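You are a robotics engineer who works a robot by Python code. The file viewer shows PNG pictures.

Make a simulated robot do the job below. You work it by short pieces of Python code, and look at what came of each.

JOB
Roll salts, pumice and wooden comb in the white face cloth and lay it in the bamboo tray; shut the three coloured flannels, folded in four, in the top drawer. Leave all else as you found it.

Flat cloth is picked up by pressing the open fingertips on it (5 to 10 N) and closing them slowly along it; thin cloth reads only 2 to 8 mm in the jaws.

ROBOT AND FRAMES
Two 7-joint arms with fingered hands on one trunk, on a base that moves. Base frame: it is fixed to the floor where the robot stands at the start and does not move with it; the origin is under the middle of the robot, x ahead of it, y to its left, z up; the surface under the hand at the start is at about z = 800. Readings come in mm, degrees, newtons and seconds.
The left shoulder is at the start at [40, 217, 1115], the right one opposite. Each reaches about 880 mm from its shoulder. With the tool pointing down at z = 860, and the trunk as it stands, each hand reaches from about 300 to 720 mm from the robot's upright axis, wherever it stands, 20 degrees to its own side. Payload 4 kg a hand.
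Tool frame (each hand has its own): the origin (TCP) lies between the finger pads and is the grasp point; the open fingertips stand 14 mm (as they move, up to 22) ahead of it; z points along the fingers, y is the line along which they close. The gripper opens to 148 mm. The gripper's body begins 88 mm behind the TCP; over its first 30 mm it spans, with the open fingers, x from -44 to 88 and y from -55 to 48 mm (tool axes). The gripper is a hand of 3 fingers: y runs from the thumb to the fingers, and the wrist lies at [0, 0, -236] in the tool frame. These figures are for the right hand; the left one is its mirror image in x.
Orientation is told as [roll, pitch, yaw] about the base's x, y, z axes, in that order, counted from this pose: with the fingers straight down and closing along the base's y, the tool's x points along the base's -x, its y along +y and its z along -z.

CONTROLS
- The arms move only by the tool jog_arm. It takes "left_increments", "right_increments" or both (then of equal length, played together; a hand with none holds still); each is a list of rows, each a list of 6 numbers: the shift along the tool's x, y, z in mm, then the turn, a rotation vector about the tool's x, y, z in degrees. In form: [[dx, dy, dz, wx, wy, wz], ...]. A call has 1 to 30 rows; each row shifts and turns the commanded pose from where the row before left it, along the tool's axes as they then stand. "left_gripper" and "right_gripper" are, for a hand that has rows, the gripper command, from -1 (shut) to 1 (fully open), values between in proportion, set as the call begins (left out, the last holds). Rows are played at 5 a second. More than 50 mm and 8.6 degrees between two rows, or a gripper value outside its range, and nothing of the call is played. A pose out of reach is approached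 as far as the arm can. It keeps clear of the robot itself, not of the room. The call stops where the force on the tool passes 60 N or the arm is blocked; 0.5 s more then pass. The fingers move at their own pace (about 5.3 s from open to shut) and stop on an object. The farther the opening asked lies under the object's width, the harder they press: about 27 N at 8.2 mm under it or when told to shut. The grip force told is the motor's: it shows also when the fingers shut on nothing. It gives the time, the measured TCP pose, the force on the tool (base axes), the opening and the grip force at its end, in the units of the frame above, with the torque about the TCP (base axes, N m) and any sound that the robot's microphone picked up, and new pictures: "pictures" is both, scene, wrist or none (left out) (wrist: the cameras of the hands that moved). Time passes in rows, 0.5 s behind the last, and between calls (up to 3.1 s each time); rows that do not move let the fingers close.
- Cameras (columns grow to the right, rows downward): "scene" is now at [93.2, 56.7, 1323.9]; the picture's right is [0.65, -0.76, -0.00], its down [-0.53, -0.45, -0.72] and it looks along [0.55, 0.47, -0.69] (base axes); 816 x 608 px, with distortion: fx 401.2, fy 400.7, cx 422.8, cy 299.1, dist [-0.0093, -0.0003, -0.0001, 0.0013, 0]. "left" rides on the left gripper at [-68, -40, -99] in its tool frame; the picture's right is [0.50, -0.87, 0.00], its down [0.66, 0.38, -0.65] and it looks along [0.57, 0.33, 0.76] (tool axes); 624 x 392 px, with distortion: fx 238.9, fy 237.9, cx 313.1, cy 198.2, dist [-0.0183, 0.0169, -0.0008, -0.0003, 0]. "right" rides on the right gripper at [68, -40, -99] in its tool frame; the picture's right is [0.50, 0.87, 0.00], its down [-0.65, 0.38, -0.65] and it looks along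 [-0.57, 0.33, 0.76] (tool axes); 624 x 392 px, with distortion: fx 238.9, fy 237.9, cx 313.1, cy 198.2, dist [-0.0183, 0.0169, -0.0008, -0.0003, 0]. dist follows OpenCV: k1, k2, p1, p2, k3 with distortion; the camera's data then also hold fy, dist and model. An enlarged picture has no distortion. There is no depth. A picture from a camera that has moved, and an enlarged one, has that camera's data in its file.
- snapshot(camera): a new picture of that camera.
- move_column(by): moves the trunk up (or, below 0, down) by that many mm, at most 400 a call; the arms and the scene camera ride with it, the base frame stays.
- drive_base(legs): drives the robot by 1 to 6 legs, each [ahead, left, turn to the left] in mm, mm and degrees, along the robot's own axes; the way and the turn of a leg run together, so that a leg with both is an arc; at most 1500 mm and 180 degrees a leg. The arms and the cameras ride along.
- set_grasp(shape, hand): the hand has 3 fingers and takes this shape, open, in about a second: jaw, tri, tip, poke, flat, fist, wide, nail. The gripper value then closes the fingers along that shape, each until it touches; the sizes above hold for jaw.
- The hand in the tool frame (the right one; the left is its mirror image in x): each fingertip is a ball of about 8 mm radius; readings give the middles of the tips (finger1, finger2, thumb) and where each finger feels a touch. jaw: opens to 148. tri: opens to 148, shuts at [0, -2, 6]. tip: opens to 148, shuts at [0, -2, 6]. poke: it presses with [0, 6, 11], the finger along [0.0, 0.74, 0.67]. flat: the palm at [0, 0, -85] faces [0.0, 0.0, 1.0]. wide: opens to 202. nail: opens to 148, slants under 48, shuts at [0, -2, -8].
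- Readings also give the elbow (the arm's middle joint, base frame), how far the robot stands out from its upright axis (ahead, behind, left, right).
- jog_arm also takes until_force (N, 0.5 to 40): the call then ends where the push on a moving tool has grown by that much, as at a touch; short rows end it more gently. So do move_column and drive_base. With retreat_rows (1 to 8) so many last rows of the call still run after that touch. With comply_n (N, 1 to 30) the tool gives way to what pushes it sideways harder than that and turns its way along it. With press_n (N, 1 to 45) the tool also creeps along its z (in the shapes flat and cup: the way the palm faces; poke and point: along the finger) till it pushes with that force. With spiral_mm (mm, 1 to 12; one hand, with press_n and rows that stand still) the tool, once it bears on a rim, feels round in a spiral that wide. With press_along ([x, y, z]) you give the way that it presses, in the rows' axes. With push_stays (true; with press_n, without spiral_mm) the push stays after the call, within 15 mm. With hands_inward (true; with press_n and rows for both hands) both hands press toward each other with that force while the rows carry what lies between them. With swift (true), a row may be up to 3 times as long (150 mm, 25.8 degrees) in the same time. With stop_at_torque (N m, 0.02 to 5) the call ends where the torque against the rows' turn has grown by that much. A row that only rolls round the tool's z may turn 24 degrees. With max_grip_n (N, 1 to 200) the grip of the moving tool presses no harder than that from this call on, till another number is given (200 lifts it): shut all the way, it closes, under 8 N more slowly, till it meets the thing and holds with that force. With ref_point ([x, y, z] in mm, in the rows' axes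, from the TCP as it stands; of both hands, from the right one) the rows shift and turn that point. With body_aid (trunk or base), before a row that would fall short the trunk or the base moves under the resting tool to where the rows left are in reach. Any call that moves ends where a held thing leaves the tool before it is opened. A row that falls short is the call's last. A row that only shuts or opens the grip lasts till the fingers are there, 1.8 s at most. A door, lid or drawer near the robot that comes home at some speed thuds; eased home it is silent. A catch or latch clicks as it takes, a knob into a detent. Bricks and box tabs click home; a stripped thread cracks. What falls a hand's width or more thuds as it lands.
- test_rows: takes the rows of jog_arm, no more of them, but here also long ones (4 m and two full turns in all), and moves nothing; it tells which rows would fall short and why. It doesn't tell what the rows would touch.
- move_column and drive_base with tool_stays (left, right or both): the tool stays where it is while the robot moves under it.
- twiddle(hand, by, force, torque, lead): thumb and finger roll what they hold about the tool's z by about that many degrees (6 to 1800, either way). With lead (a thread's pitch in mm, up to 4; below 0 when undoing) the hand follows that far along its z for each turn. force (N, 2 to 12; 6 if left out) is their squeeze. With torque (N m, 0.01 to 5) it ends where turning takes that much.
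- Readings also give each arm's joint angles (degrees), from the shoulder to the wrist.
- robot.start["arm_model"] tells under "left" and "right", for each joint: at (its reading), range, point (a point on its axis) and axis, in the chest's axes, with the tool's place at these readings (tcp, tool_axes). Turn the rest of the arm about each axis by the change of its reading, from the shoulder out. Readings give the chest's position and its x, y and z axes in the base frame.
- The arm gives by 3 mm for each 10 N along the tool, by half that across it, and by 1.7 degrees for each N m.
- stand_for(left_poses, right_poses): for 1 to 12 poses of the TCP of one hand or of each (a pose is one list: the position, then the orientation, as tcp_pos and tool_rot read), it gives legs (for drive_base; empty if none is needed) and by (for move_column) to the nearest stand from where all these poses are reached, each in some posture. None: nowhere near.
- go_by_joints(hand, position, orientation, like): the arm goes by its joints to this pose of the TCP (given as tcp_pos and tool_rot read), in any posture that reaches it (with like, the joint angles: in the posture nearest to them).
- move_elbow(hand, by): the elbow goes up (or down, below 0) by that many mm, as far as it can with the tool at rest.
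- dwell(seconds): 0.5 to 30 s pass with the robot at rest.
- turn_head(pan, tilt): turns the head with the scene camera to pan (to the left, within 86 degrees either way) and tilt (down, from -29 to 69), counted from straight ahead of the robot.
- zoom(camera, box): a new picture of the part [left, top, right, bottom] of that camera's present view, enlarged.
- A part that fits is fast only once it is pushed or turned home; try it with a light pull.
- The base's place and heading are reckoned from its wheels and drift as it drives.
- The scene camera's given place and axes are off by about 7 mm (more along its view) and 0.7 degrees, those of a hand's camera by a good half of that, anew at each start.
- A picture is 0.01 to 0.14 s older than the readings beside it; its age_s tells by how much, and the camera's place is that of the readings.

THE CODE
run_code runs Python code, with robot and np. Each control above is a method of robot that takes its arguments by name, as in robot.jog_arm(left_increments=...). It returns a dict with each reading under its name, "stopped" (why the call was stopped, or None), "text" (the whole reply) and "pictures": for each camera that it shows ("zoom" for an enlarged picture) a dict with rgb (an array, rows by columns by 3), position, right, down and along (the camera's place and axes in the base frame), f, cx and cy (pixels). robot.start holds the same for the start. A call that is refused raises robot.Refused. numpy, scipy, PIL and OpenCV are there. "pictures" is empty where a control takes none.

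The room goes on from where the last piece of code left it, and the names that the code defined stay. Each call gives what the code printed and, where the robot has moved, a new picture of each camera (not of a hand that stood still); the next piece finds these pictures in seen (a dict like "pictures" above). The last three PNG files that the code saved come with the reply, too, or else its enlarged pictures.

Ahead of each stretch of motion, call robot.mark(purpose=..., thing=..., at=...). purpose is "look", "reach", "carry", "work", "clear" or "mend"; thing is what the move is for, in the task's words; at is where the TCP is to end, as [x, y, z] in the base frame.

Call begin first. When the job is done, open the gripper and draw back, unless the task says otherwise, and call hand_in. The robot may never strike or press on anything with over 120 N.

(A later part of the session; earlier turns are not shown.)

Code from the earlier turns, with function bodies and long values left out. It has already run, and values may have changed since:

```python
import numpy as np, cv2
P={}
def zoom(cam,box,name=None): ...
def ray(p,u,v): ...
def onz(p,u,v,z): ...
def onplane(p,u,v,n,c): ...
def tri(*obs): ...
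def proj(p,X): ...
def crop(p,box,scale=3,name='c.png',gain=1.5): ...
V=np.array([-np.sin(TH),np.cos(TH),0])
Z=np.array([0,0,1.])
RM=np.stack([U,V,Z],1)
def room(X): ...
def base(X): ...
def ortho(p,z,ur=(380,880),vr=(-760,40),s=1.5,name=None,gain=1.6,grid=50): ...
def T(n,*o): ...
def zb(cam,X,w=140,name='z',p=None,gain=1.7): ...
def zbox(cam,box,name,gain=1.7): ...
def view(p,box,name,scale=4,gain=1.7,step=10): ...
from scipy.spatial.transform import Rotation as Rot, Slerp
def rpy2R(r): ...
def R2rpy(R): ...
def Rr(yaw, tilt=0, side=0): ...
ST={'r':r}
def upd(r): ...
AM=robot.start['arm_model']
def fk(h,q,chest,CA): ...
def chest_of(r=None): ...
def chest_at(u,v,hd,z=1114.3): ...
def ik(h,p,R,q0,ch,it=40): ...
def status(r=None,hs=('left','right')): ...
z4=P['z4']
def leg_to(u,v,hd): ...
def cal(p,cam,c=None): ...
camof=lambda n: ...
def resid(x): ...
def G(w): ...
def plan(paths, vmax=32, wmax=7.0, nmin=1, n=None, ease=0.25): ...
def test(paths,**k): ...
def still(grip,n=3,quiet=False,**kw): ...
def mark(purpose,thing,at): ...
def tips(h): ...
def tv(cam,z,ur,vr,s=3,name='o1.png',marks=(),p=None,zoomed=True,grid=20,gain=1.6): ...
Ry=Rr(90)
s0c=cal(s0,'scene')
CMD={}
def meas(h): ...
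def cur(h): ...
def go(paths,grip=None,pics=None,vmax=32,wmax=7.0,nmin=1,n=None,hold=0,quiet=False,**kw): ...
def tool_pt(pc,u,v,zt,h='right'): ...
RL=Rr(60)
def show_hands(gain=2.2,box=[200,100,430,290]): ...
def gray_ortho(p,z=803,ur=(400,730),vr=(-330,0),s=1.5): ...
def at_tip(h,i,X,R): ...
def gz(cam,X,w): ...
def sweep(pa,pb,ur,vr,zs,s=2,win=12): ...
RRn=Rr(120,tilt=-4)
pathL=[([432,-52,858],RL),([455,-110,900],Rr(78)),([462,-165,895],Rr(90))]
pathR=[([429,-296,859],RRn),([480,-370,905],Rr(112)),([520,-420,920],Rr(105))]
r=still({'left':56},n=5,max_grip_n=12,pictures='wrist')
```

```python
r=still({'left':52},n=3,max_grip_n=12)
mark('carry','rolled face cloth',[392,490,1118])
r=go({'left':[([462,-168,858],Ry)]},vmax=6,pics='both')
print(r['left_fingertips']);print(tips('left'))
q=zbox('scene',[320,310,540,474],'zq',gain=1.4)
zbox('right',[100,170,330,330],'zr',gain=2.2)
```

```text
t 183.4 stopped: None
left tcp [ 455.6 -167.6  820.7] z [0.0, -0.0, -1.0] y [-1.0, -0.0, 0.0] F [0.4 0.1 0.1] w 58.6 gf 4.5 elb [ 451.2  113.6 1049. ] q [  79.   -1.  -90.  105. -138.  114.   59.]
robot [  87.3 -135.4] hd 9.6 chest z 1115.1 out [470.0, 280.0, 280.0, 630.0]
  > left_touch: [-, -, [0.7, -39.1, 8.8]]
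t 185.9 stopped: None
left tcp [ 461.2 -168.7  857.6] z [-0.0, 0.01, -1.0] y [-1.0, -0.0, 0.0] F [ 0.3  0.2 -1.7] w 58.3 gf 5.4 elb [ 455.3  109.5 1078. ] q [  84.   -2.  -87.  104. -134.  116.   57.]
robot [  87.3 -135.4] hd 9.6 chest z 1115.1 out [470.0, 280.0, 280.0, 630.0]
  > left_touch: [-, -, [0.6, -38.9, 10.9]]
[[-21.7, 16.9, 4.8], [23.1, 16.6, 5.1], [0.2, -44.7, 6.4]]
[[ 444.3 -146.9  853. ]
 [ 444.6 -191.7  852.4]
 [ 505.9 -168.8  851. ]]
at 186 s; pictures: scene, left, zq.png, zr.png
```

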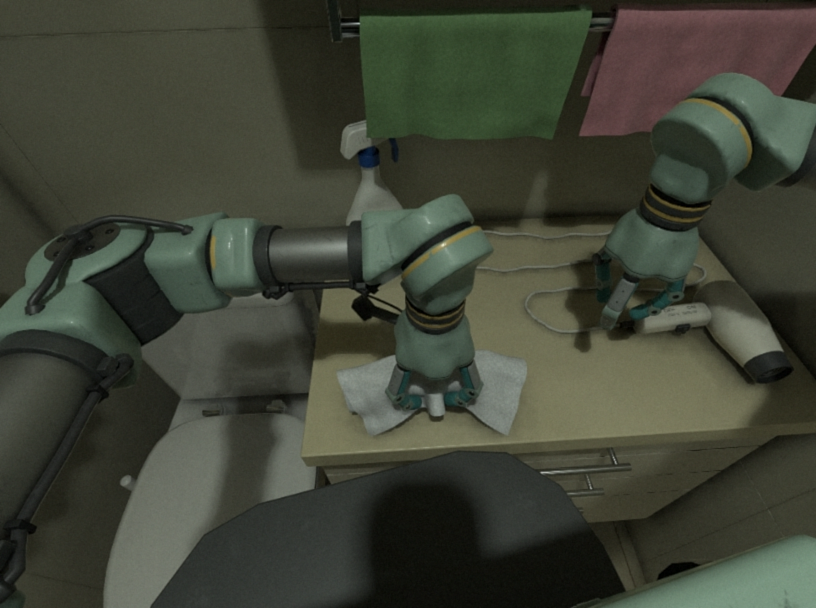

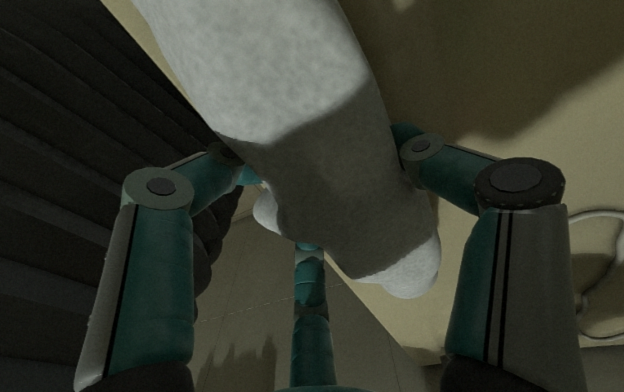

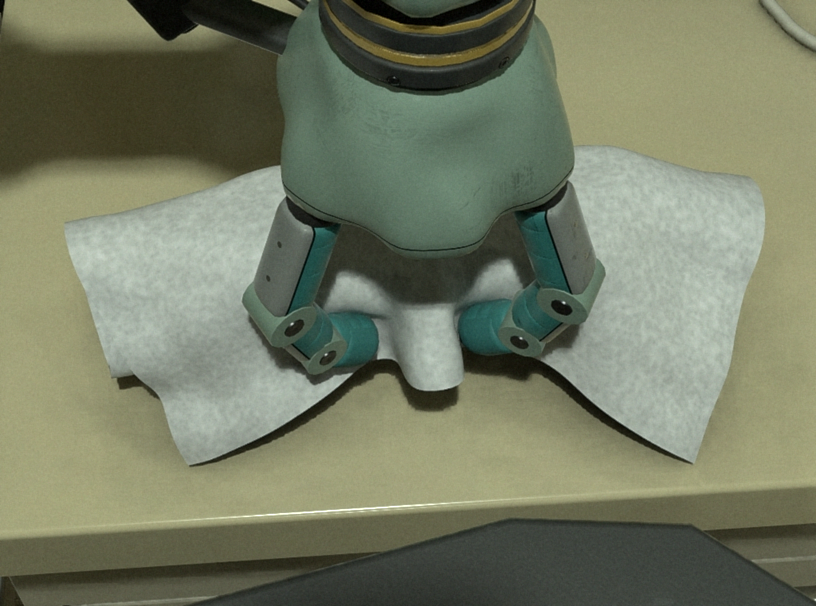

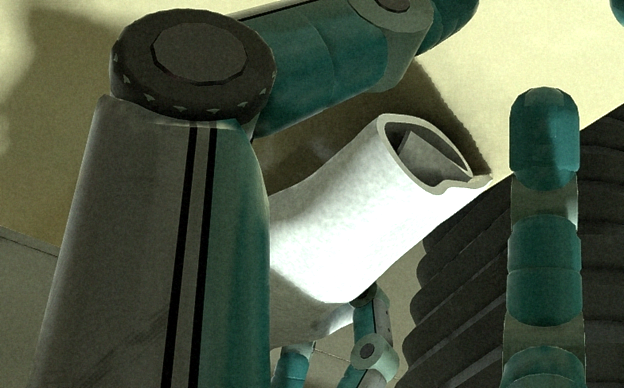

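```python
r=go({'left':[([462,-160,900],Ry)]},grip={'left':48},vmax=12,max_grip_n=11)
print(r['left_fingertips'])
r=upd(robot.move_column(by=200));status()
r=upd(robot.turn_head(pan=52,tilt=38));P['s6']=s6=r['pictures']['scene']
```

```text
t 187.6 stopped: None
left tcp [ 462.2 -159.3  900.3] z [0.0, 0.0, -1.0] y [-1.0, -0.0, -0.0] F [ 0.5  0.2 -1.9] w 58.2 gf 4.8 elb [ 457.   120.4 1108. ] q [  88.   -0.  -84.  106. -131.  119.   56.]
robot [  87.3 -135.4] hd 9.6 chest z 1115.1 out [470.0, 280.0, 280.0, 630.0]
  > left_touch: [-, -, [0.5, -38.8, 9.2]]
[[-21.7, 16.9, 4.8], [23.1, 16.6, 5.1], [0.2, -44.7, 6.4]]
t 190.8 stopped: None
left tcp [ 462.4 -159.5 1100.1] z [0.0, 0.0, -1.0] y [-1.0, -0.0, -0.0] F [ 0.6  0.2 -1.9] w 58.0 gf 5.6 elb [ 456.8  119.5 1302. ] q [  87.   -0.  -83.  106. -132.  120.   55.]
right tcp [ 521.2 -419.7 1118.6] z [-0.0, -0.0, -1.0] y [-0.96, -0.26, 0.0] F [-0.4  0.2 -1. ] w 33.6 gf 0.1 elb [ 359.9 -649.1 1339. ] q [ 100.   72.  -94.  125. -122.  114.    9.]
robot [  87.3 -135.4] hd 9.6 chest z 1315.5 out [470.0, 280.0, 280.0, 630.0]
  > left_touch: [-, -, [-0.2, -39.1, 9.8]]
at 193 s; pictures: scene, right, left
```

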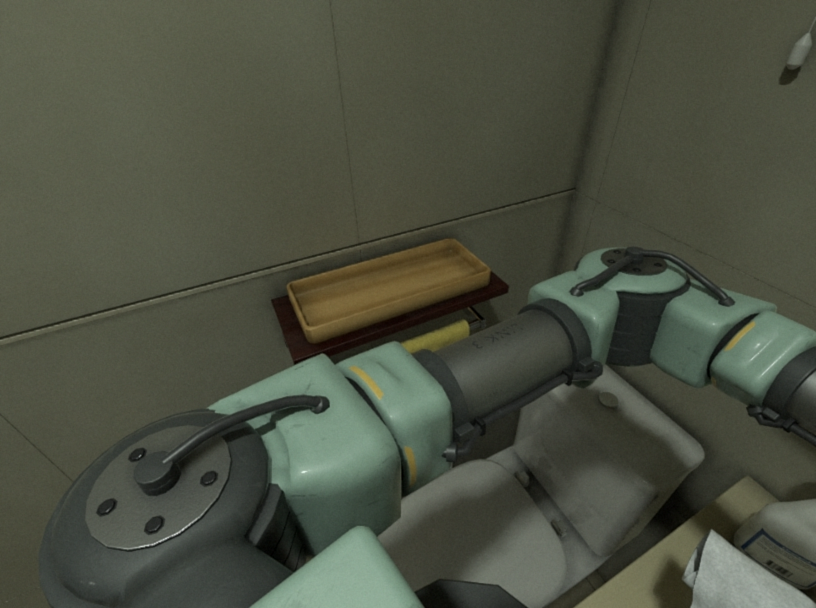

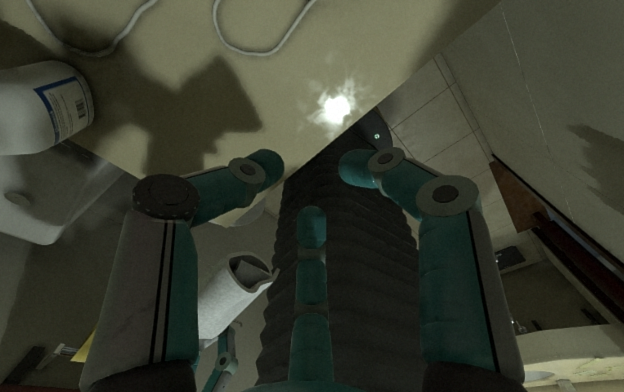

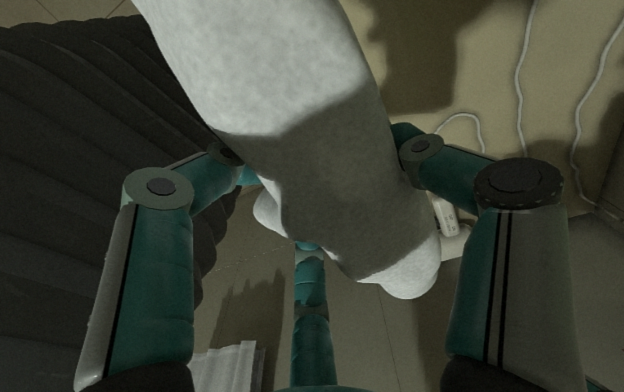

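```python
q6=cal(zbox('scene',[260,205,530,406],'z6t'),'scene')
zbox('right',[190,220,320,340],'zr',gain=2.2)
zbox('right',[0,300,160,392],'zr2',gain=2.5)
```

```text
at 193 s; pictures: z6t.png, zr.png, zr2.png
```

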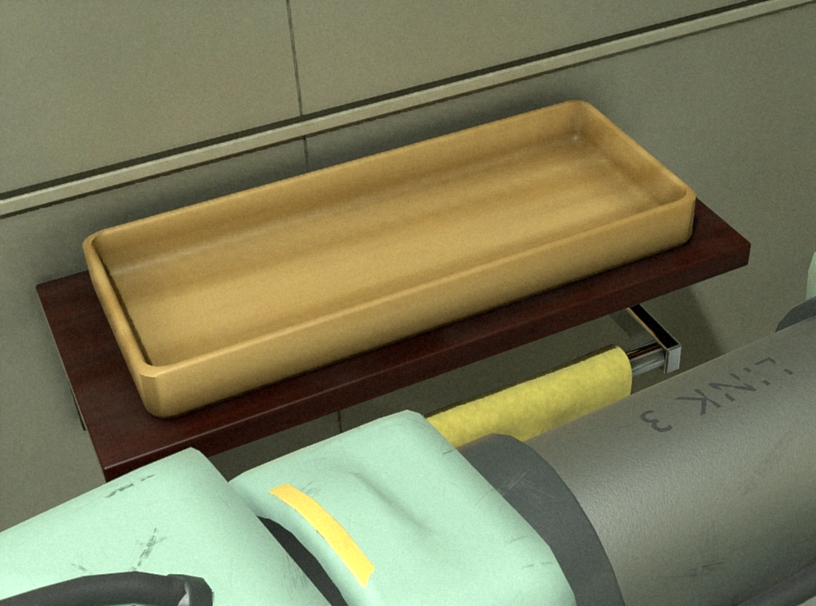

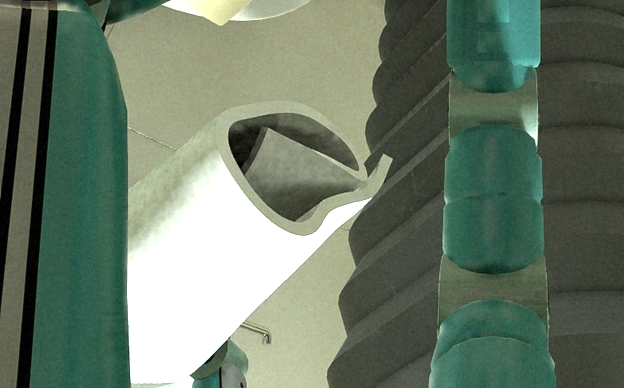

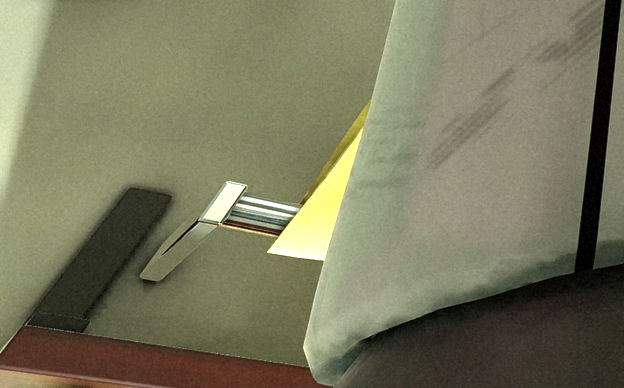

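```python
z4c=cal(z4,'scene')
T('shelf back-left',(z4c,62,186),(q6,36,286))
T('shelf front-left',(z4c,155,331),(q6,104,471))
T('tray bl',(z4c,122,134),(q6,86,239))
T('tray fl',(z4c,207,238),(q6,148,376))
T('tray br',(z4c,575,67),(q6,579,100))
T('tray inner br floor',(z4c,564,105),(q6,577,138))
zs=room(tri((z4c,155,331),(q6,104,471))[0])[2]
print('shelf fr',room(onz(q6,750,243,zs)))
for dz in(35,40): print([room(onz(q6,*uv,zs+dz)) for uv in[(86,239),(148,376),(579,100),(695,195)]])
zr2=cal(P['zr2'],'right')
T('rail end far bottom',(q6,667,373),(zr2,247,186))
T('rail end far top',(q6,667,349),(zr2,219,223))
T('yellow top far',(q6,628,352),(zr2,267,252))
```

```text
shelf back-left [ 189.6  582.  1094. ] [0.5, 0.5]
shelf front-left [ 186.5  412.8 1092.4] [0.5, 0.5]
tray bl [ 221.7  556.7 1133.2] [0.5, 0.5]
tray fl [ 220.6  430.  1127.9] [0.5, 0.5]
tray br [ 553.3  551.5 1133.6] [0.3, 0.3]
tray inner br floor [ 550.2  548.4 1107.1] [0.5, 0.5]
shelf fr [ 590.4  407.3 1092.4]
[array([ 222.9,  564.7, 1127.4]), array([ 220.9,  430. , 1127.4]), array([ 559.4,  561.2, 1127.4]), array([ 558.6,  427.1, 1127.4])]
[array([ 222.1,  557.2, 1132.4]), array([ 220.1,  424.2, 1132.4]), array([ 554.6,  553.8, 1132.4]), array([ 553.8,  421.2, 1132.4])]
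rail end far bottom [ 536.   408.9 1004. ] [1.6, 1.6]
rail end far top [ 536.5  411.9 1022.7] [1.3, 1.3]
yellow top far [ 506.8  413.6 1031.4] [1.5, 1.5]
at 193 s; pictures: none, as the robot has not moved
```

```python
Rtray=Rr(180,side=6)
path={'left':[([475,40,1170],Rr(115)),([440,300,1205],Rr(160,side=4)),([389,488,1192],Rtray)]}
test(path,vmax=26)
rows,poses=plan(path,vmax=26)
q=ST['r']['left_joint angles']
for p,R in poses['left'][1::4]:
    q,e,pts=ik('left',p,R,q,chest_of(),60);print(room(p),room(pts[3]),q.round(0))
```

```text
30 rows; every row is in reach
left 
left model: err 0.2 elbow min [ 121.8  126.2 1304.1] max [ 456.4  450.2 1361.1] q end [ 107.   80.  -90.   92. -143.  136.   41.]
[ 463.5 -150.8 1104.8] [ 456.4  126.2 1304.1] [  87.    1.  -83.  106. -132.  121.   55.]
[ 472.2  -65.3 1139.7] [ 438.1  207.3 1323.8] [  90.   14.  -79.  113. -129.  125.   57.]
[ 475.    24.  1166.6] [ 399.   285.4 1339.2] [  93.   28.  -76.  116. -127.  128.   57.]
[ 470.6  115.2 1184.6] [ 343.9  350.3 1350.5] [  95.   41.  -76.  118. -127.  131.   59.]
[ 457.   208.1 1199.1] [ 277.7  399.3 1359.1] [  99.   54.  -78.  116. -129.  135.   58.]
[ 439.9  300.4 1205. ] [ 214.6  428.7 1360.4] [ 102.   64.  -82.  111. -133.  138.   56.]
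[ 418.7  391.2 1202.4] [ 161.4  443.8 1355. ] [ 106.   73.  -87.  104. -138.  138.   48.]
[ 392.   479.  1193.4] [ 124.6  449.8 1346.3] [ 107.   79.  -90.   94. -143.  136.   41.]
at 193 s; pictures: scene
```

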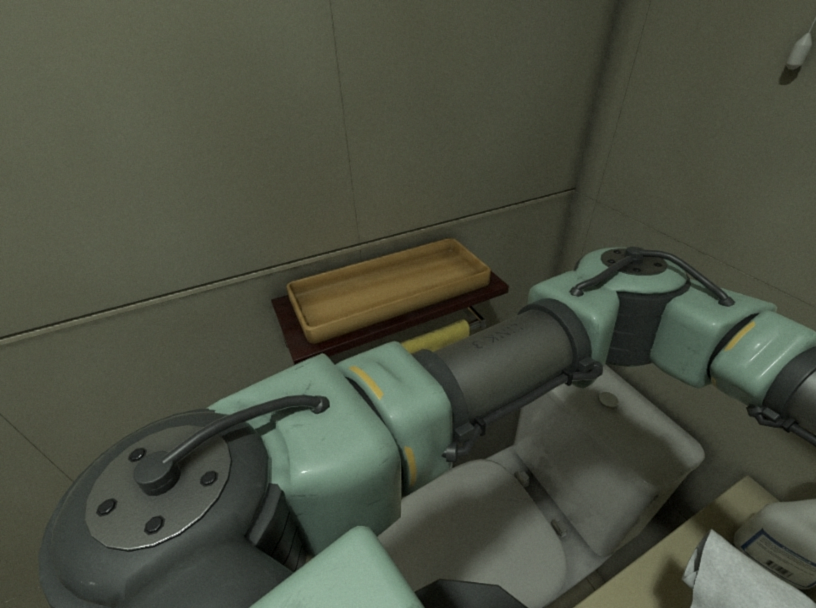

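```python
r=go(path,vmax=26,pics='both')
print(tips('left'))
zbox('scene',[250,150,560,380],'zq',gain=1.6)
```

```text
t 200.1 stopped: None
left tcp [ 388.9  488.6 1189.6] z [0.0, 0.1, -0.99] y [-0.0, -0.99, -0.1] F [ 0.   0.2 -1.4] w 56.5 gf 5.2 elb [ 117.7  453.  1344. ] q [ 106.   80.  -89.   94. -144.  136.   41.]
robot [  87.3 -135.4] hd 9.6 chest z 1316.3 out [460.0, 280.0, 640.0, 620.0]
  > left_touch: [-, -, [-0.1, -38.2, 10.8]]
[[ 366.1  471.6 1183.4]
 [ 409.9  472.5 1183.8]
 [ 389.   532.6 1187.5]]
at 200 s; pictures: scene, left, zq.png
```

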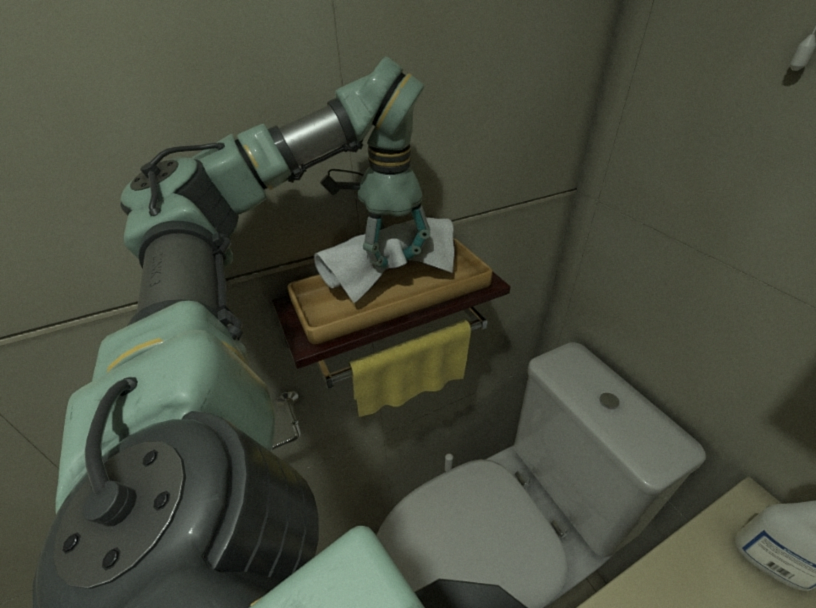

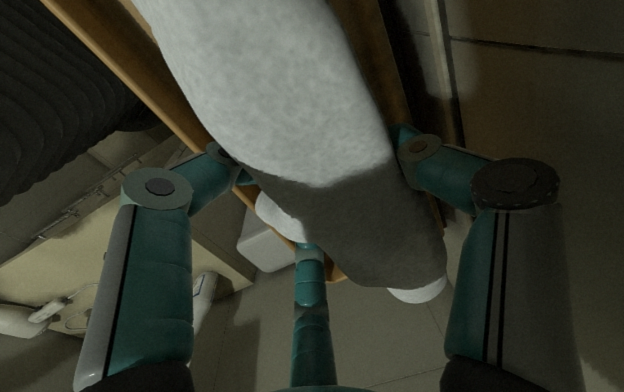

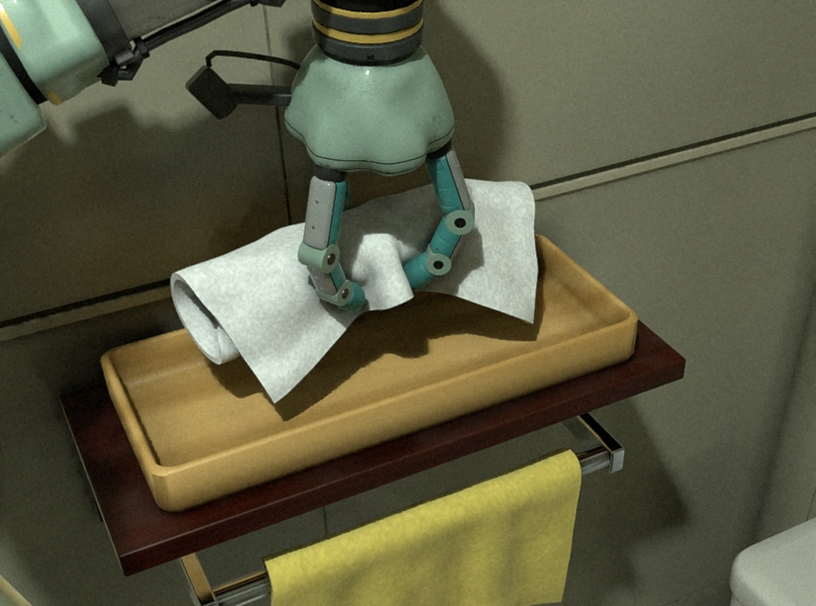

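```python
P['s7']=s7=seen['scene']
qy=cal(zbox('scene',[310,290,510,440],'zy'),'scene')
tv('left',1130,(200,600),(380,600),s=2.2,name='o1.png',gain=2.2,zoomed=False,marks=tips('left'))
```

```text
at 200 s; pictures: zy.png, o1.png
```

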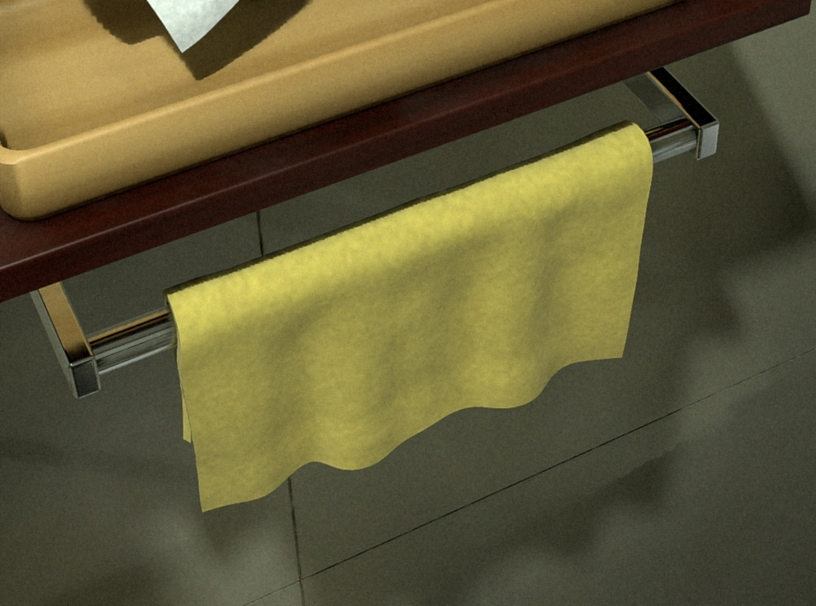

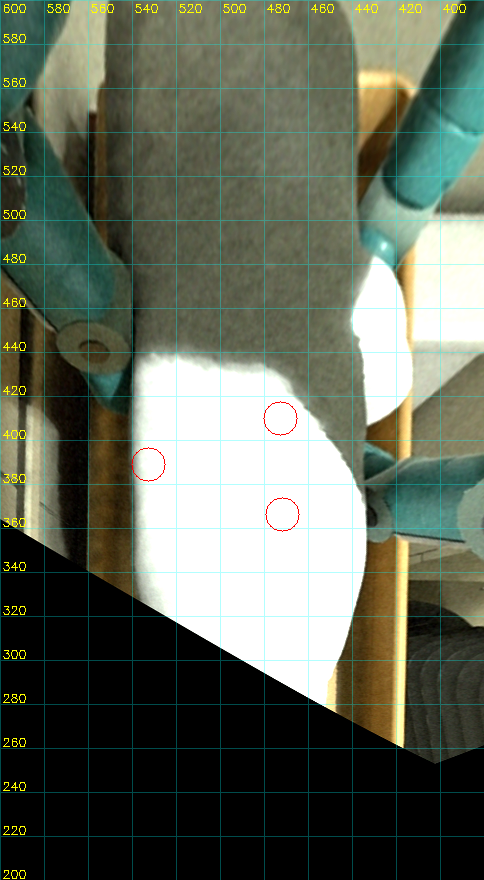

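```python
r=go({'left':[([390,486,1160],Rtray),([390,483,1142],Rtray)]},vmax=8,pics='both')
zbox('scene',[270,190,530,384],'zq',gain=1.6)
```

```text
t 202.0 stopped: None
left tcp [ 390.1  482.5 1143.1] z [-0.0, 0.1, -0.99] y [0.0, -0.99, -0.1] F [ 0.3  0.  -1. ] w 56.8 gf 5.0 elb [ 111.7  453.5 1330. ] q [  98.   82.  -88.   97. -138.  125.   51.]
robot [  87.3 -135.4] hd 9.6 chest z 1316.3 out [460.0, 280.0, 640.0, 620.0]
  > left_touch: [-, -, [-0.2, -37.4, 10.4]]
at 203 s; pictures: scene, left, zq.png
```

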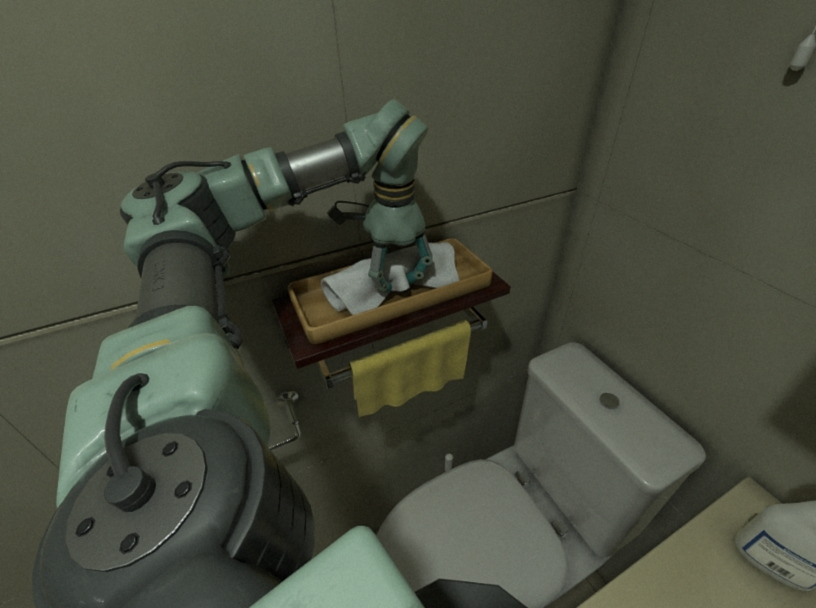

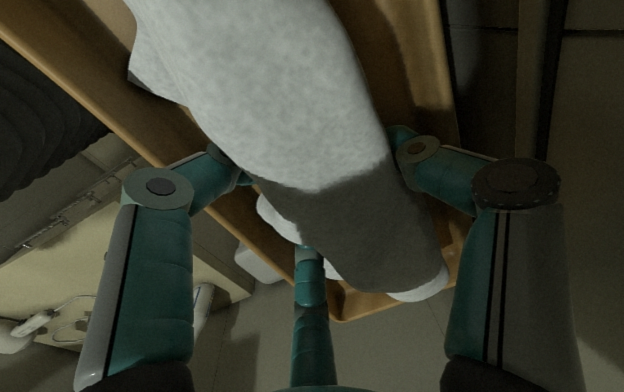

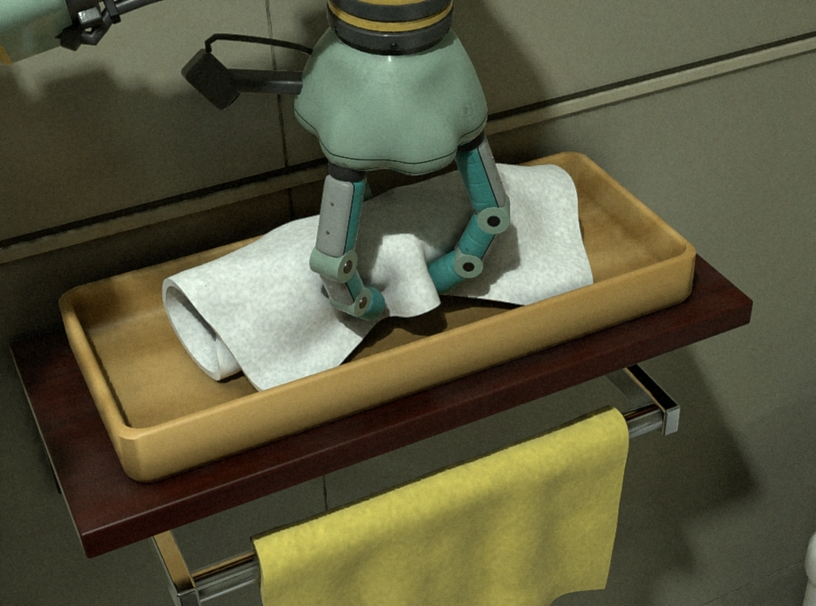

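```python
r=go({'left':[([390,474,1128],Rtray),([390,473,1110],Rtray)]},vmax=4,until_force=3.5)
print(tips('left'))
mark('clear','rolled face cloth',[390,460,1200])
r=still({'left':84},n=6,pictures='both')
print(tips('left'))
zbox('scene',[270,190,530,384],'zq',gain=1.6)
```

```text
t 205.8 stopped: stopped in row 10 (left hand): the force on the tool changed by as much as was asked; the commanded pose now lies on the row's line, as far along as the tool got
left tcp [ 390.4  473.3 1121.7] z [-0.0, 0.1, -0.99] y [-0.01, -0.99, -0.1] F [0.  0.  0.8] w 49.9 gf 5.1 elb [ 109.7  453.9 1325. ] q [  94.   82.  -87.   99. -136.  120.   55.]
robot [  87.3 -135.4] hd 9.6 chest z 1316.2 out [460.0, 280.0, 640.0, 620.0]
[[ 372.5  459.7 1116. ]
 [ 408.   458.8 1115.4]
 [ 390.8  513.6 1120.2]]
t 208.0 stopped: None
left tcp [ 389.9  473.2 1122.9] z [0.0, 0.1, -0.99] y [-0.0, -0.99, -0.1] F [0.  1.  3.7] w 63.6 gf 0.7 elb [ 108.8  454.2 1325. ] q [  94.   82.  -87.   99. -136.  121.   55.]
robot [  87.3 -135.4] hd 9.6 chest z 1316.3 out [460.0, 280.0, 640.0, 620.0]
  > left_touch: [[-29.3, 23.9, 15.6], [29.0, 23.6, 15.5], -]
[[ 357.3  454.1 1116. ]
 [ 421.5  453.9 1115.4]
 [ 390.6  515.6 1121.1]]
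at 208 s; pictures: scene, left, zq.png
```

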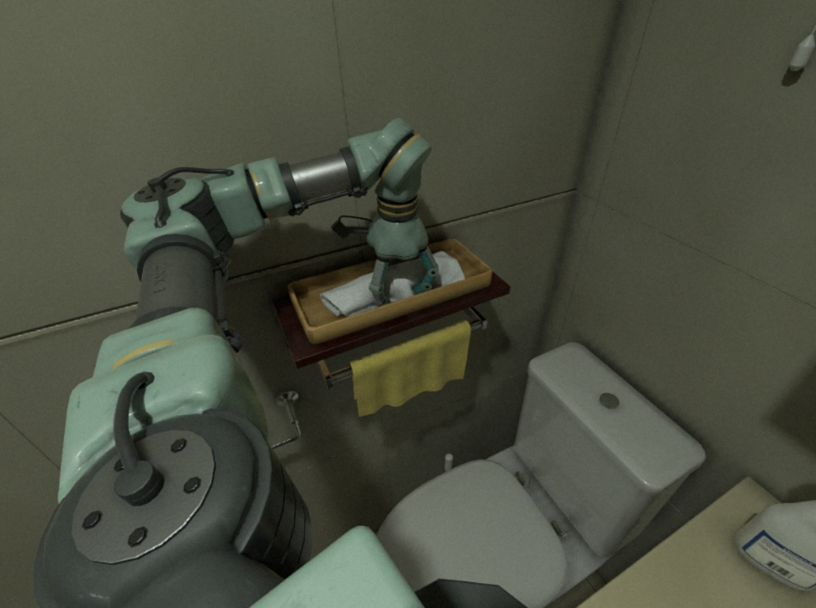

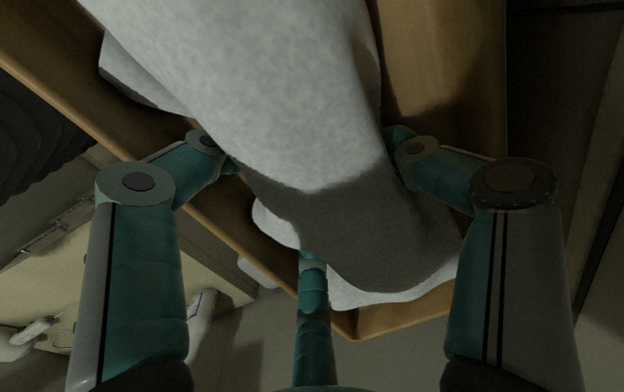

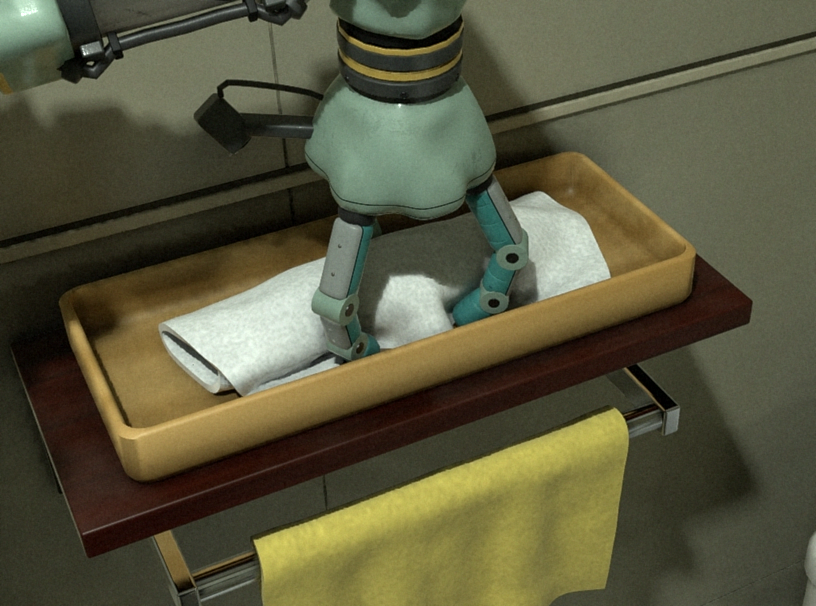

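```python
CMD.pop('left',None)
r=go({'left':[([390,475,1128.5],Rtray)]},grip={'left':88},n=3,hold=3)
print(tips('left'))
```

```text
t 209.4 stopped: None
left tcp [ 389.8  475.  1126.9] z [-0.0, 0.1, -0.99] y [-0.0, -0.99, -0.1] F [ 0.3  0.1 -0.8] w 87.4 gf 0.0 elb [ 108.8  454.2 1326. ] q [  95.   82.  -87.   99. -136.  122.   54.]
robot [  87.3 -135.4] hd 9.6 chest z 1316.3 out [470.0, 280.0, 640.0, 620.0]
[[ 345.1  449.7 1118.9]
 [ 435.2  449.3 1118.4]
 [ 389.3  526.1 1127.1]]
at 209 s; pictures: scene, left
```

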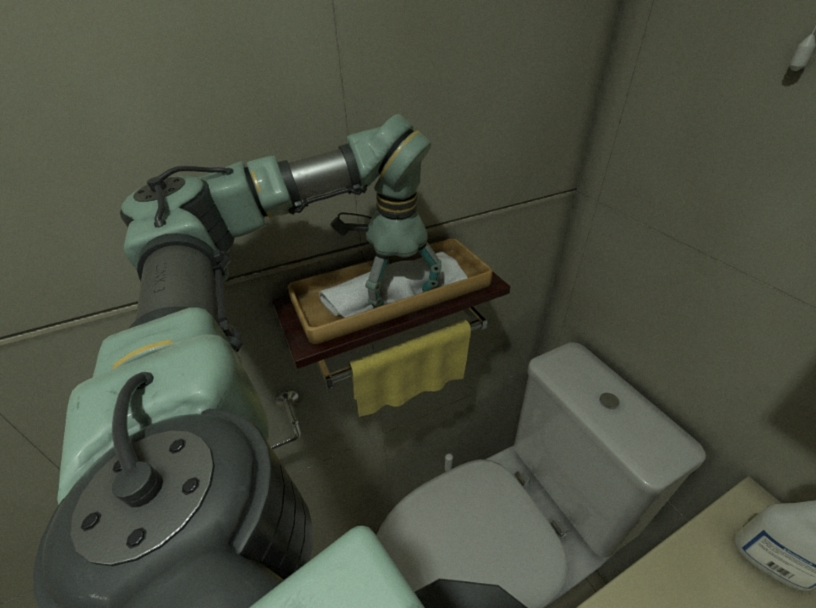

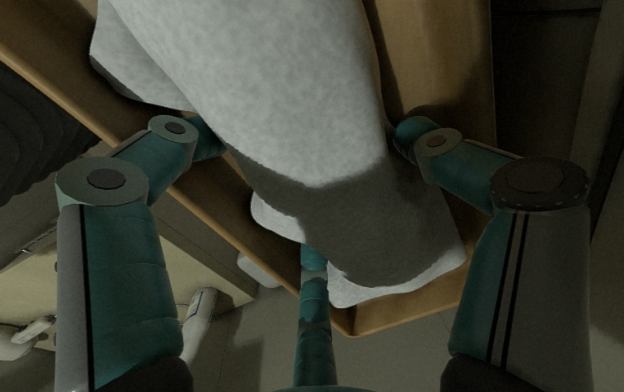

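```python
r=go({'left':[([390,474,1160],Rtray),([390,455,1215],Rtray)]},vmax=14,pics='both')
zbox('scene',[270,200,510,379],'zq',gain=1.6)
tv('left',1118,(220,580),(400,580),s=3,name='o1.png',gain=1.8,zoomed=False)
```

```text
t 211.7 stopped: None
left tcp [ 390.2  454.8 1214.6] z [-0.0, 0.1, -0.99] y [0.0, -0.99, -0.1] F [ 0.6  0.7 -0.5] w 87.8 gf 0.1 elb [ 126.5  450.8 1352. ] q [ 109.   78.  -88.   98. -147.  145.   42.]
robot [  87.3 -135.4] hd 9.6 chest z 1316.3 out [460.0, 280.0, 630.0, 620.0]
at 212 s; pictures: scene, left, zq.png, o1.png
```

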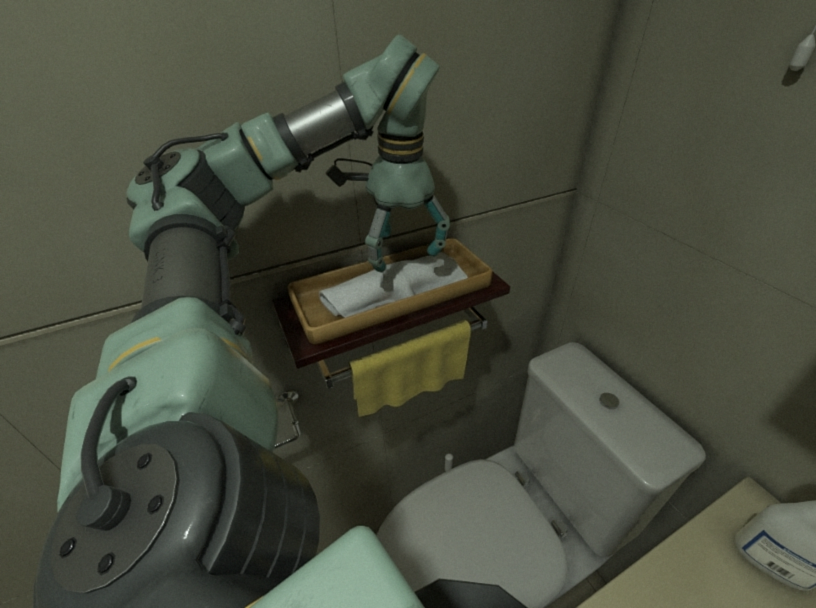

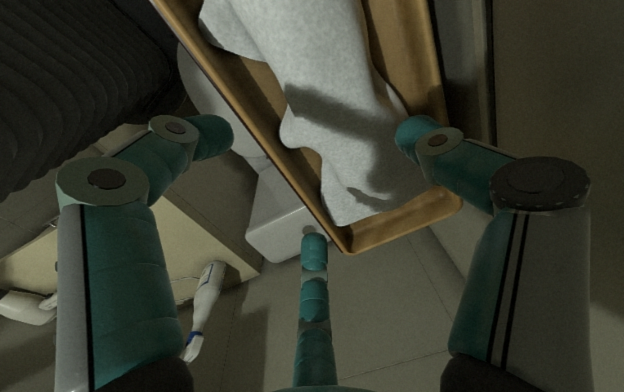

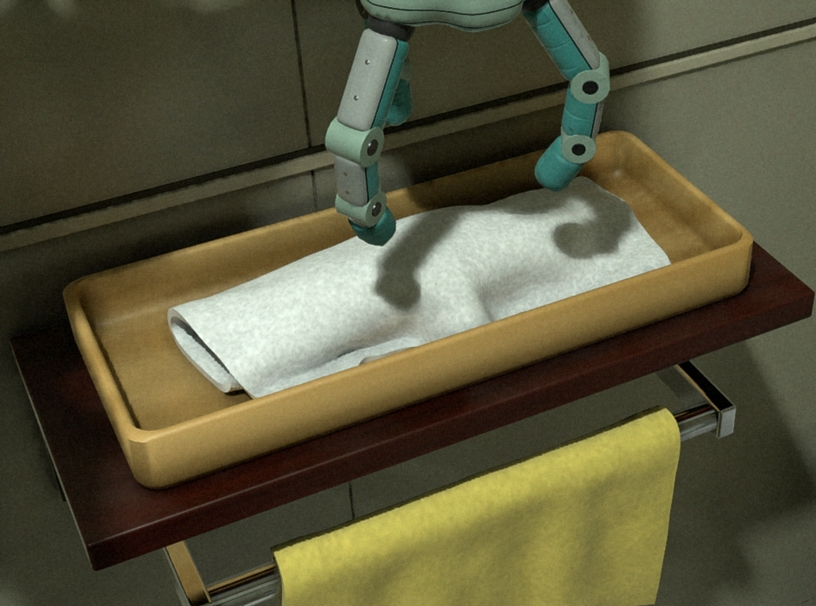

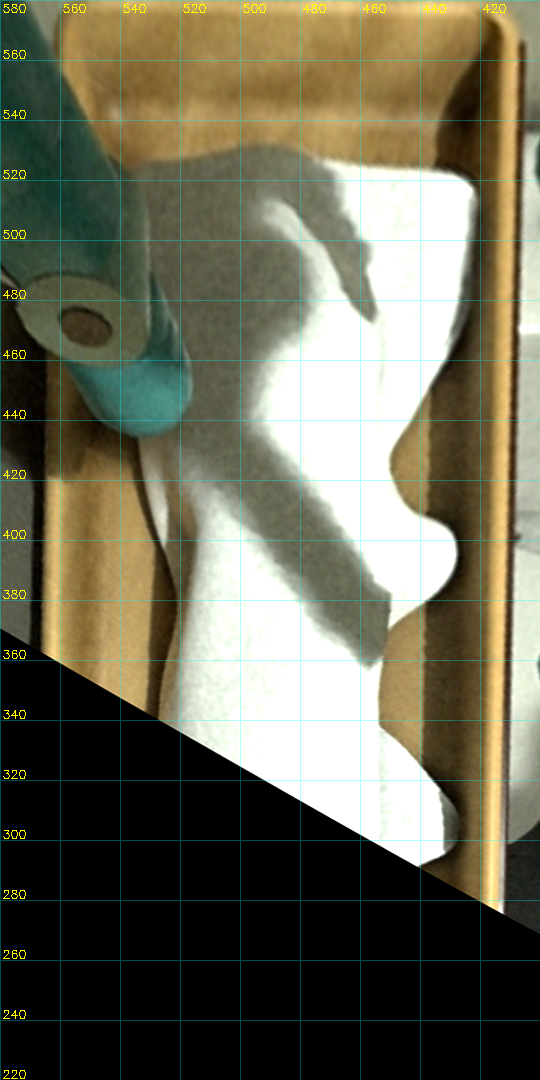

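```python
z5c=cal(P['z5'],'left')
T('y bl',(qy,202,512),(z5c,349,253))
T('y br',(qy,622,357),(s0c,327,275))
for Vv in (398,405,412):
    print(Vv,[room(onplane(qy,u,v,V,Vv)) for u,v in[(202,512),(622,357),(172,300),(650,150),(315,462),(355,470)]])
print('back corner',[room(onplane(qy,184,440,V,Vv)) for Vv in(425,435)])
print('rail ends',room(onplane(qy,82,397,V,409)),room(onplane(qy,699,158,V,409)))
zbox('left',[170,0,480,270],'zl',gain=1.7)
```

```text
y bl [268.9 414.6 899.6] [1.4, 1.4]
y br [496.3 404.9 888.3] [0.6, 0.6]
398 [array([264.3, 398. , 920.7]), array([491.8, 398. , 897.3]), array([ 267. ,  398. , 1058.5]), array([ 498. ,  398. , 1037.2]), array([320.3, 398. , 920.9]), array([340. , 398. , 902.2])]
405 [array([266., 405., 911.]), array([497. , 405. , 887.2]), array([ 268.8,  405. , 1051. ]), array([ 503.3,  405. , 1029.4]), array([322.9, 405. , 911.2]), array([342.8, 405. , 892.2])]
412 [array([267.7, 412. , 901.3]), array([502.3, 412. , 877.1]), array([ 270.5,  412. , 1043.4]), array([ 508.7,  412. , 1021.5]), array([325.4, 412. , 901.5]), array([345.7, 412. , 882.3])]
back corner [array([268.3, 425. , 939.2]), array([270.6, 435. , 926.5])]
rail ends [ 226.1  409.  1011.5] [ 536.5  409.  1006.4]
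at 212 s; pictures: zl.png
```

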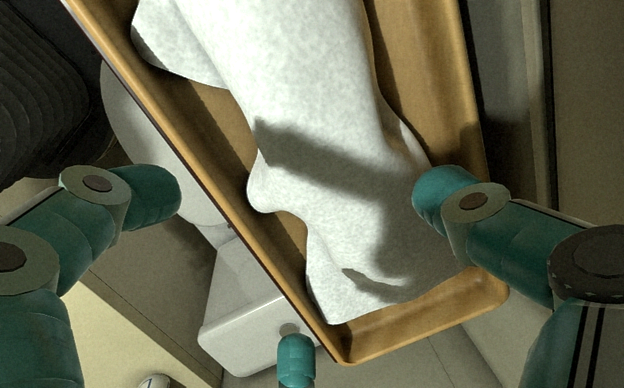

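```python
BOX={'counter':([405,-735,0],[875,7,800]),'tank':([671,70,0],[875,450,828]),'bowl':([188,75,0],[700,465,435]),
'shelf':([186,408,1070],[590,582,1137]),'yrail':([226,408,1002],[540,582,1030]),'cab':([680,-735,1245],[875,12,1900]),'rail':([688,-660,1183],[715,-75,1250]),
'spray':([728,-152,800],[812,-42,1066]),'dryer':([460,-743,800],[680,-620,885]),'dryerh':([555,-640,800],[615,-505,850]),'paper':([60,490,680],[260,582,800]),
'lwall':([-2000,582,0],[2000,900,3000]),'rwall':([-2000,-1100,0],[2000,-743,3000]),'bwall':([875,-2000,0],[1200,2000,3000])}
def boxarr(): return np.array([v[0] for v in BOX.values()],float),np.array([v[1] for v in BOX.values()],float),list(BOX)
def spheres(h,q,ch):
    t,R,pts,ax=fk(h,q,*ch);S,E,W=pts[1],pts[3],pts[5];L=[]
    for f in(.3,.55,.8):L.append((*(S+(E-S)*f),58))
    L.append((*E,72))
    for f in(.3,.55,.8):L.append((*(E+(W-E)*f),50))
    L.append((*W,62))
    for z,rad in((-170,42),(-115,55),(-60,60)):L.append((*(t+R[:,2]*z),rad))
    L.append((*(t+R@np.array([68 if h=='right' else -68,-40,-103])),26))
    return np.array(L)
SN=['ua1','ua2','ua3','elbow','fa1','fa2','fa3','wrist','h1','h2','knuck','cam']
def clear(h,q,ch,skip=()):
    L=spheres(h,q,ch);X=room(L[:,:3]);lo,hi,nm=boxarr()
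    D=np.linalg.norm(np.maximum(0,np.maximum(lo[None]-X[:,None],X[:,None]-hi[None])),axis=2)-L[:,3:4]
    for k in skip: D[:,nm.index(k)]=999
    i,j=np.unravel_index(D.argmin(),D.shape);best=(D[i,j],SN[i]+'/'+nm[j])
    c,CA=ch;Y=(L[2:,:3]-c)@CA.T
    d=np.linalg.norm(np.maximum(0,np.maximum(np.array([-130,-100,-900])-Y,Y-np.array([90,100,40]))),axis=1)-70-L[2:,3]
    if d.min()<best[0]:best=(d.min(),SN[2+d.argmin()]+'/body')
    return best
def Rz_y(z,yhint):
    z=np.array(z,float);z/=np.linalg.norm(z);y=np.array(yhint,float);y-=z*(y@z);y/=np.linalg.norm(y)
    return RM@np.stack([np.cross(y,z),y,z],1)
def Rhang(fwd,inw,a,b):
    # fwd: into the sheet, inw: along the hem toward the middle; fingers behind the sheet, thumb in front
    fwd=np.array(fwd,float);inw=np.array(inw,float);a,b=np.radians([a,b])
    return Rz_y(np.cos(a)*fwd+np.sin(a)*(np.cos(b)*inw+np.sin(b)*Z),fwd)
def simpath(h,q,poses,ch,skip=()):
    out=[];worst=(999,'');em=0;rg=np.array(AM[h]['range']);lim=999;jump=0
    for p,R in poses:
        q2,e,pts=ik(h,p,R,q,ch,25);jump=max(jump,np.abs(q2-q).max());q=q2;em=max(em,e);c=clear(h,q,ch,skip)
        if c[0]<worst[0]:worst=c
        lim=min(lim,(q-rg[:,0]).min(),(rg[:,1]-q).min());out.append(q)
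    return dict(q=q,err=round(em,1),clear=(round(float(worst[0])),worst[1]),lim=round(lim),jump=round(jump),Q=np.array(out))
def interp(wps,step=35,ang=9):
    o=[]
    for (p0,R0_),(p1,R1) in zip(wps[:-1],wps[1:]):
        n=int(max(np.linalg.norm(np.array(p1)-p0)/step,np.degrees(Rot.from_matrix(R1@R0_.T).magnitude())/ang))+1
        sl=Slerp([0,1],Rot.from_matrix([R0_,R1]))
        for i in range(1,n+1):o.append((base(np.array(p0)+(np.array(p1)-np.array(p0))*i/n),sl(i/n).as_matrix()))
    return o
import time,itertools
t0=time.time();res=[]
qL0=np.array([86,15,-89,102,-130,110,40.]);qR0=np.array([90,50,-97,120,-124,102,50.])
for (u0,v0),hd,zc in itertools.product([(40,-50),(0,0),(-40,60)],[35,50,65],[950,1100]):
    ch=chest_at(u0,v0,hd,zc);c,s=np.cos(np.radians(hd)),np.sin(np.radians(hd));row=[]
    for h,q0,sg,tgt,inw,bs in(('left',qL0,1,[285,410,913],[1,0,0],(45,70)),('right',qR0,-1,[481,404,905],[-1,0,0],(90,115))):
        p0=np.array([u0+430*c-sg*110*s,v0+430*s+sg*110*c,zc-280]);Rd=Rr(90+hd)
        q1,e,_=ik(h,base(p0),Rd,q0,ch,80);best=None
        for b in bs:
            Rg=Rhang([0,1,0],inw,42,b)
            o=simpath(h,q1,interp([(p0,Rd),(np.array(tgt)+[0,-60,-50],Rg),(tgt,Rg)],60,14),ch,skip=('counter',) if False else ())
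            o['b']=b;o['ce']=clear(h,o['q'],ch)
            sc=(o['err']<2,min(o['ce'][0],60)+min(o['lim'],20))
            if best is None or sc>best[0]:best=(sc,o)
        o=best[1];row.append(f"{h[0]} b{o['b']} e{o['err']} end{round(o['ce'][0])}{o['ce'][1]} lim{o['lim']} j{o['jump']}")
    print((u0,v0),hd,zc,row)
print(time.time()-t0)
```

```text
(40, -50) 35 950 ['l b70 e151.1 end36wrist/body lim0 j13', 'r b115 e338.2 end70ua3/body lim0 j50']
(40, -50) 35 1100 ['l b70 e202.6 end45wrist/body lim0 j19', 'r b90 e539.7 end77ua3/body lim0 j50']
(40, -50) 50 950 ['l b70 e181.1 end70ua3/body lim0 j16', 'r b90 e339.1 end71ua3/body lim0 j55']
(40, -50) 50 1100 ['l b70 e234.9 end63elbow/shelf lim0 j20', 'r b90 e402.2 end81ua3/body lim0 j61']
(40, -50) 65 950 ['l b45 e285.7 end69ua3/body lim0 j14', 'r b115 e259.6 end-3wrist/body lim0 j52']
(40, -50) 65 1100 ['l b45 e324.8 end35elbow/shelf lim0 j19', 'r b90 e369.9 end37wrist/body lim0 j45']
(0, 0) 35 950 ['l b70 e140.3 end70ua3/body lim0 j12', 'r b115 e226.1 end13elbow/counter lim0 j54']
(0, 0) 35 1100 ['l b70 e195.5 end74elbow/shelf lim0 j16', 'r b115 e224.0 end11ua3/body lim0 j37']
(0, 0) 50 950 ['l b45 e222.7 end57elbow/shelf lim0 j13', 'r b90 e390.0 end30wrist/body lim0 j55']
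(0, 0) 50 1100 ['l b45 e260.8 end15elbow/shelf lim0 j16', 'r b90 e392.2 end81ua3/body lim0 j69']
(0, 0) 65 950 ['l b45 e344.1 end58knuck/paper lim0 j13', 'r b115 e275.2 end-8wrist/body lim0 j56']
(0, 0) 65 1100 ['l b45 e366.2 end24elbow/shelf lim0 j16', 'r b90 e390.9 end-37wrist/body lim0 j43']
(-40, 60) 35 950 ['l b45 e168.5 end42elbow/shelf lim0 j11', 'r b115 e99.9 end15elbow/counter lim0 j39']
(-40, 60) 35 1100 ['l b45 e204.0 end15elbow/shelf lim0 j13', 'r b115 e111.8 end39fa1/counter lim0 j37']
(-40, 60) 50 950 ['l b45 e279.5 end25elbow/shelf lim0 j13', 'r b115 e438.6 end-2wrist/body lim0 j76']
(-40, 60) 50 1100 ['l b45 e301.7 end-29elbow/shelf lim0 j15', 'r b115 e428.9 end47fa1/counter lim0 j98']
(-40, 60) 65 950 ['l b45 e398.7 end27knuck/lwall lim0 j13', 'r b115 e337.7 end-18wrist/body lim0 j77']
(-40, 60) 65 1100 ['l b45 e411.8 end24knuck/paper lim0 j15', 'r b115 e368.3 end-70wrist/body lim0 j65']
3.7325870990753174
at 212 s; pictures: none, as the robot has not moved
```

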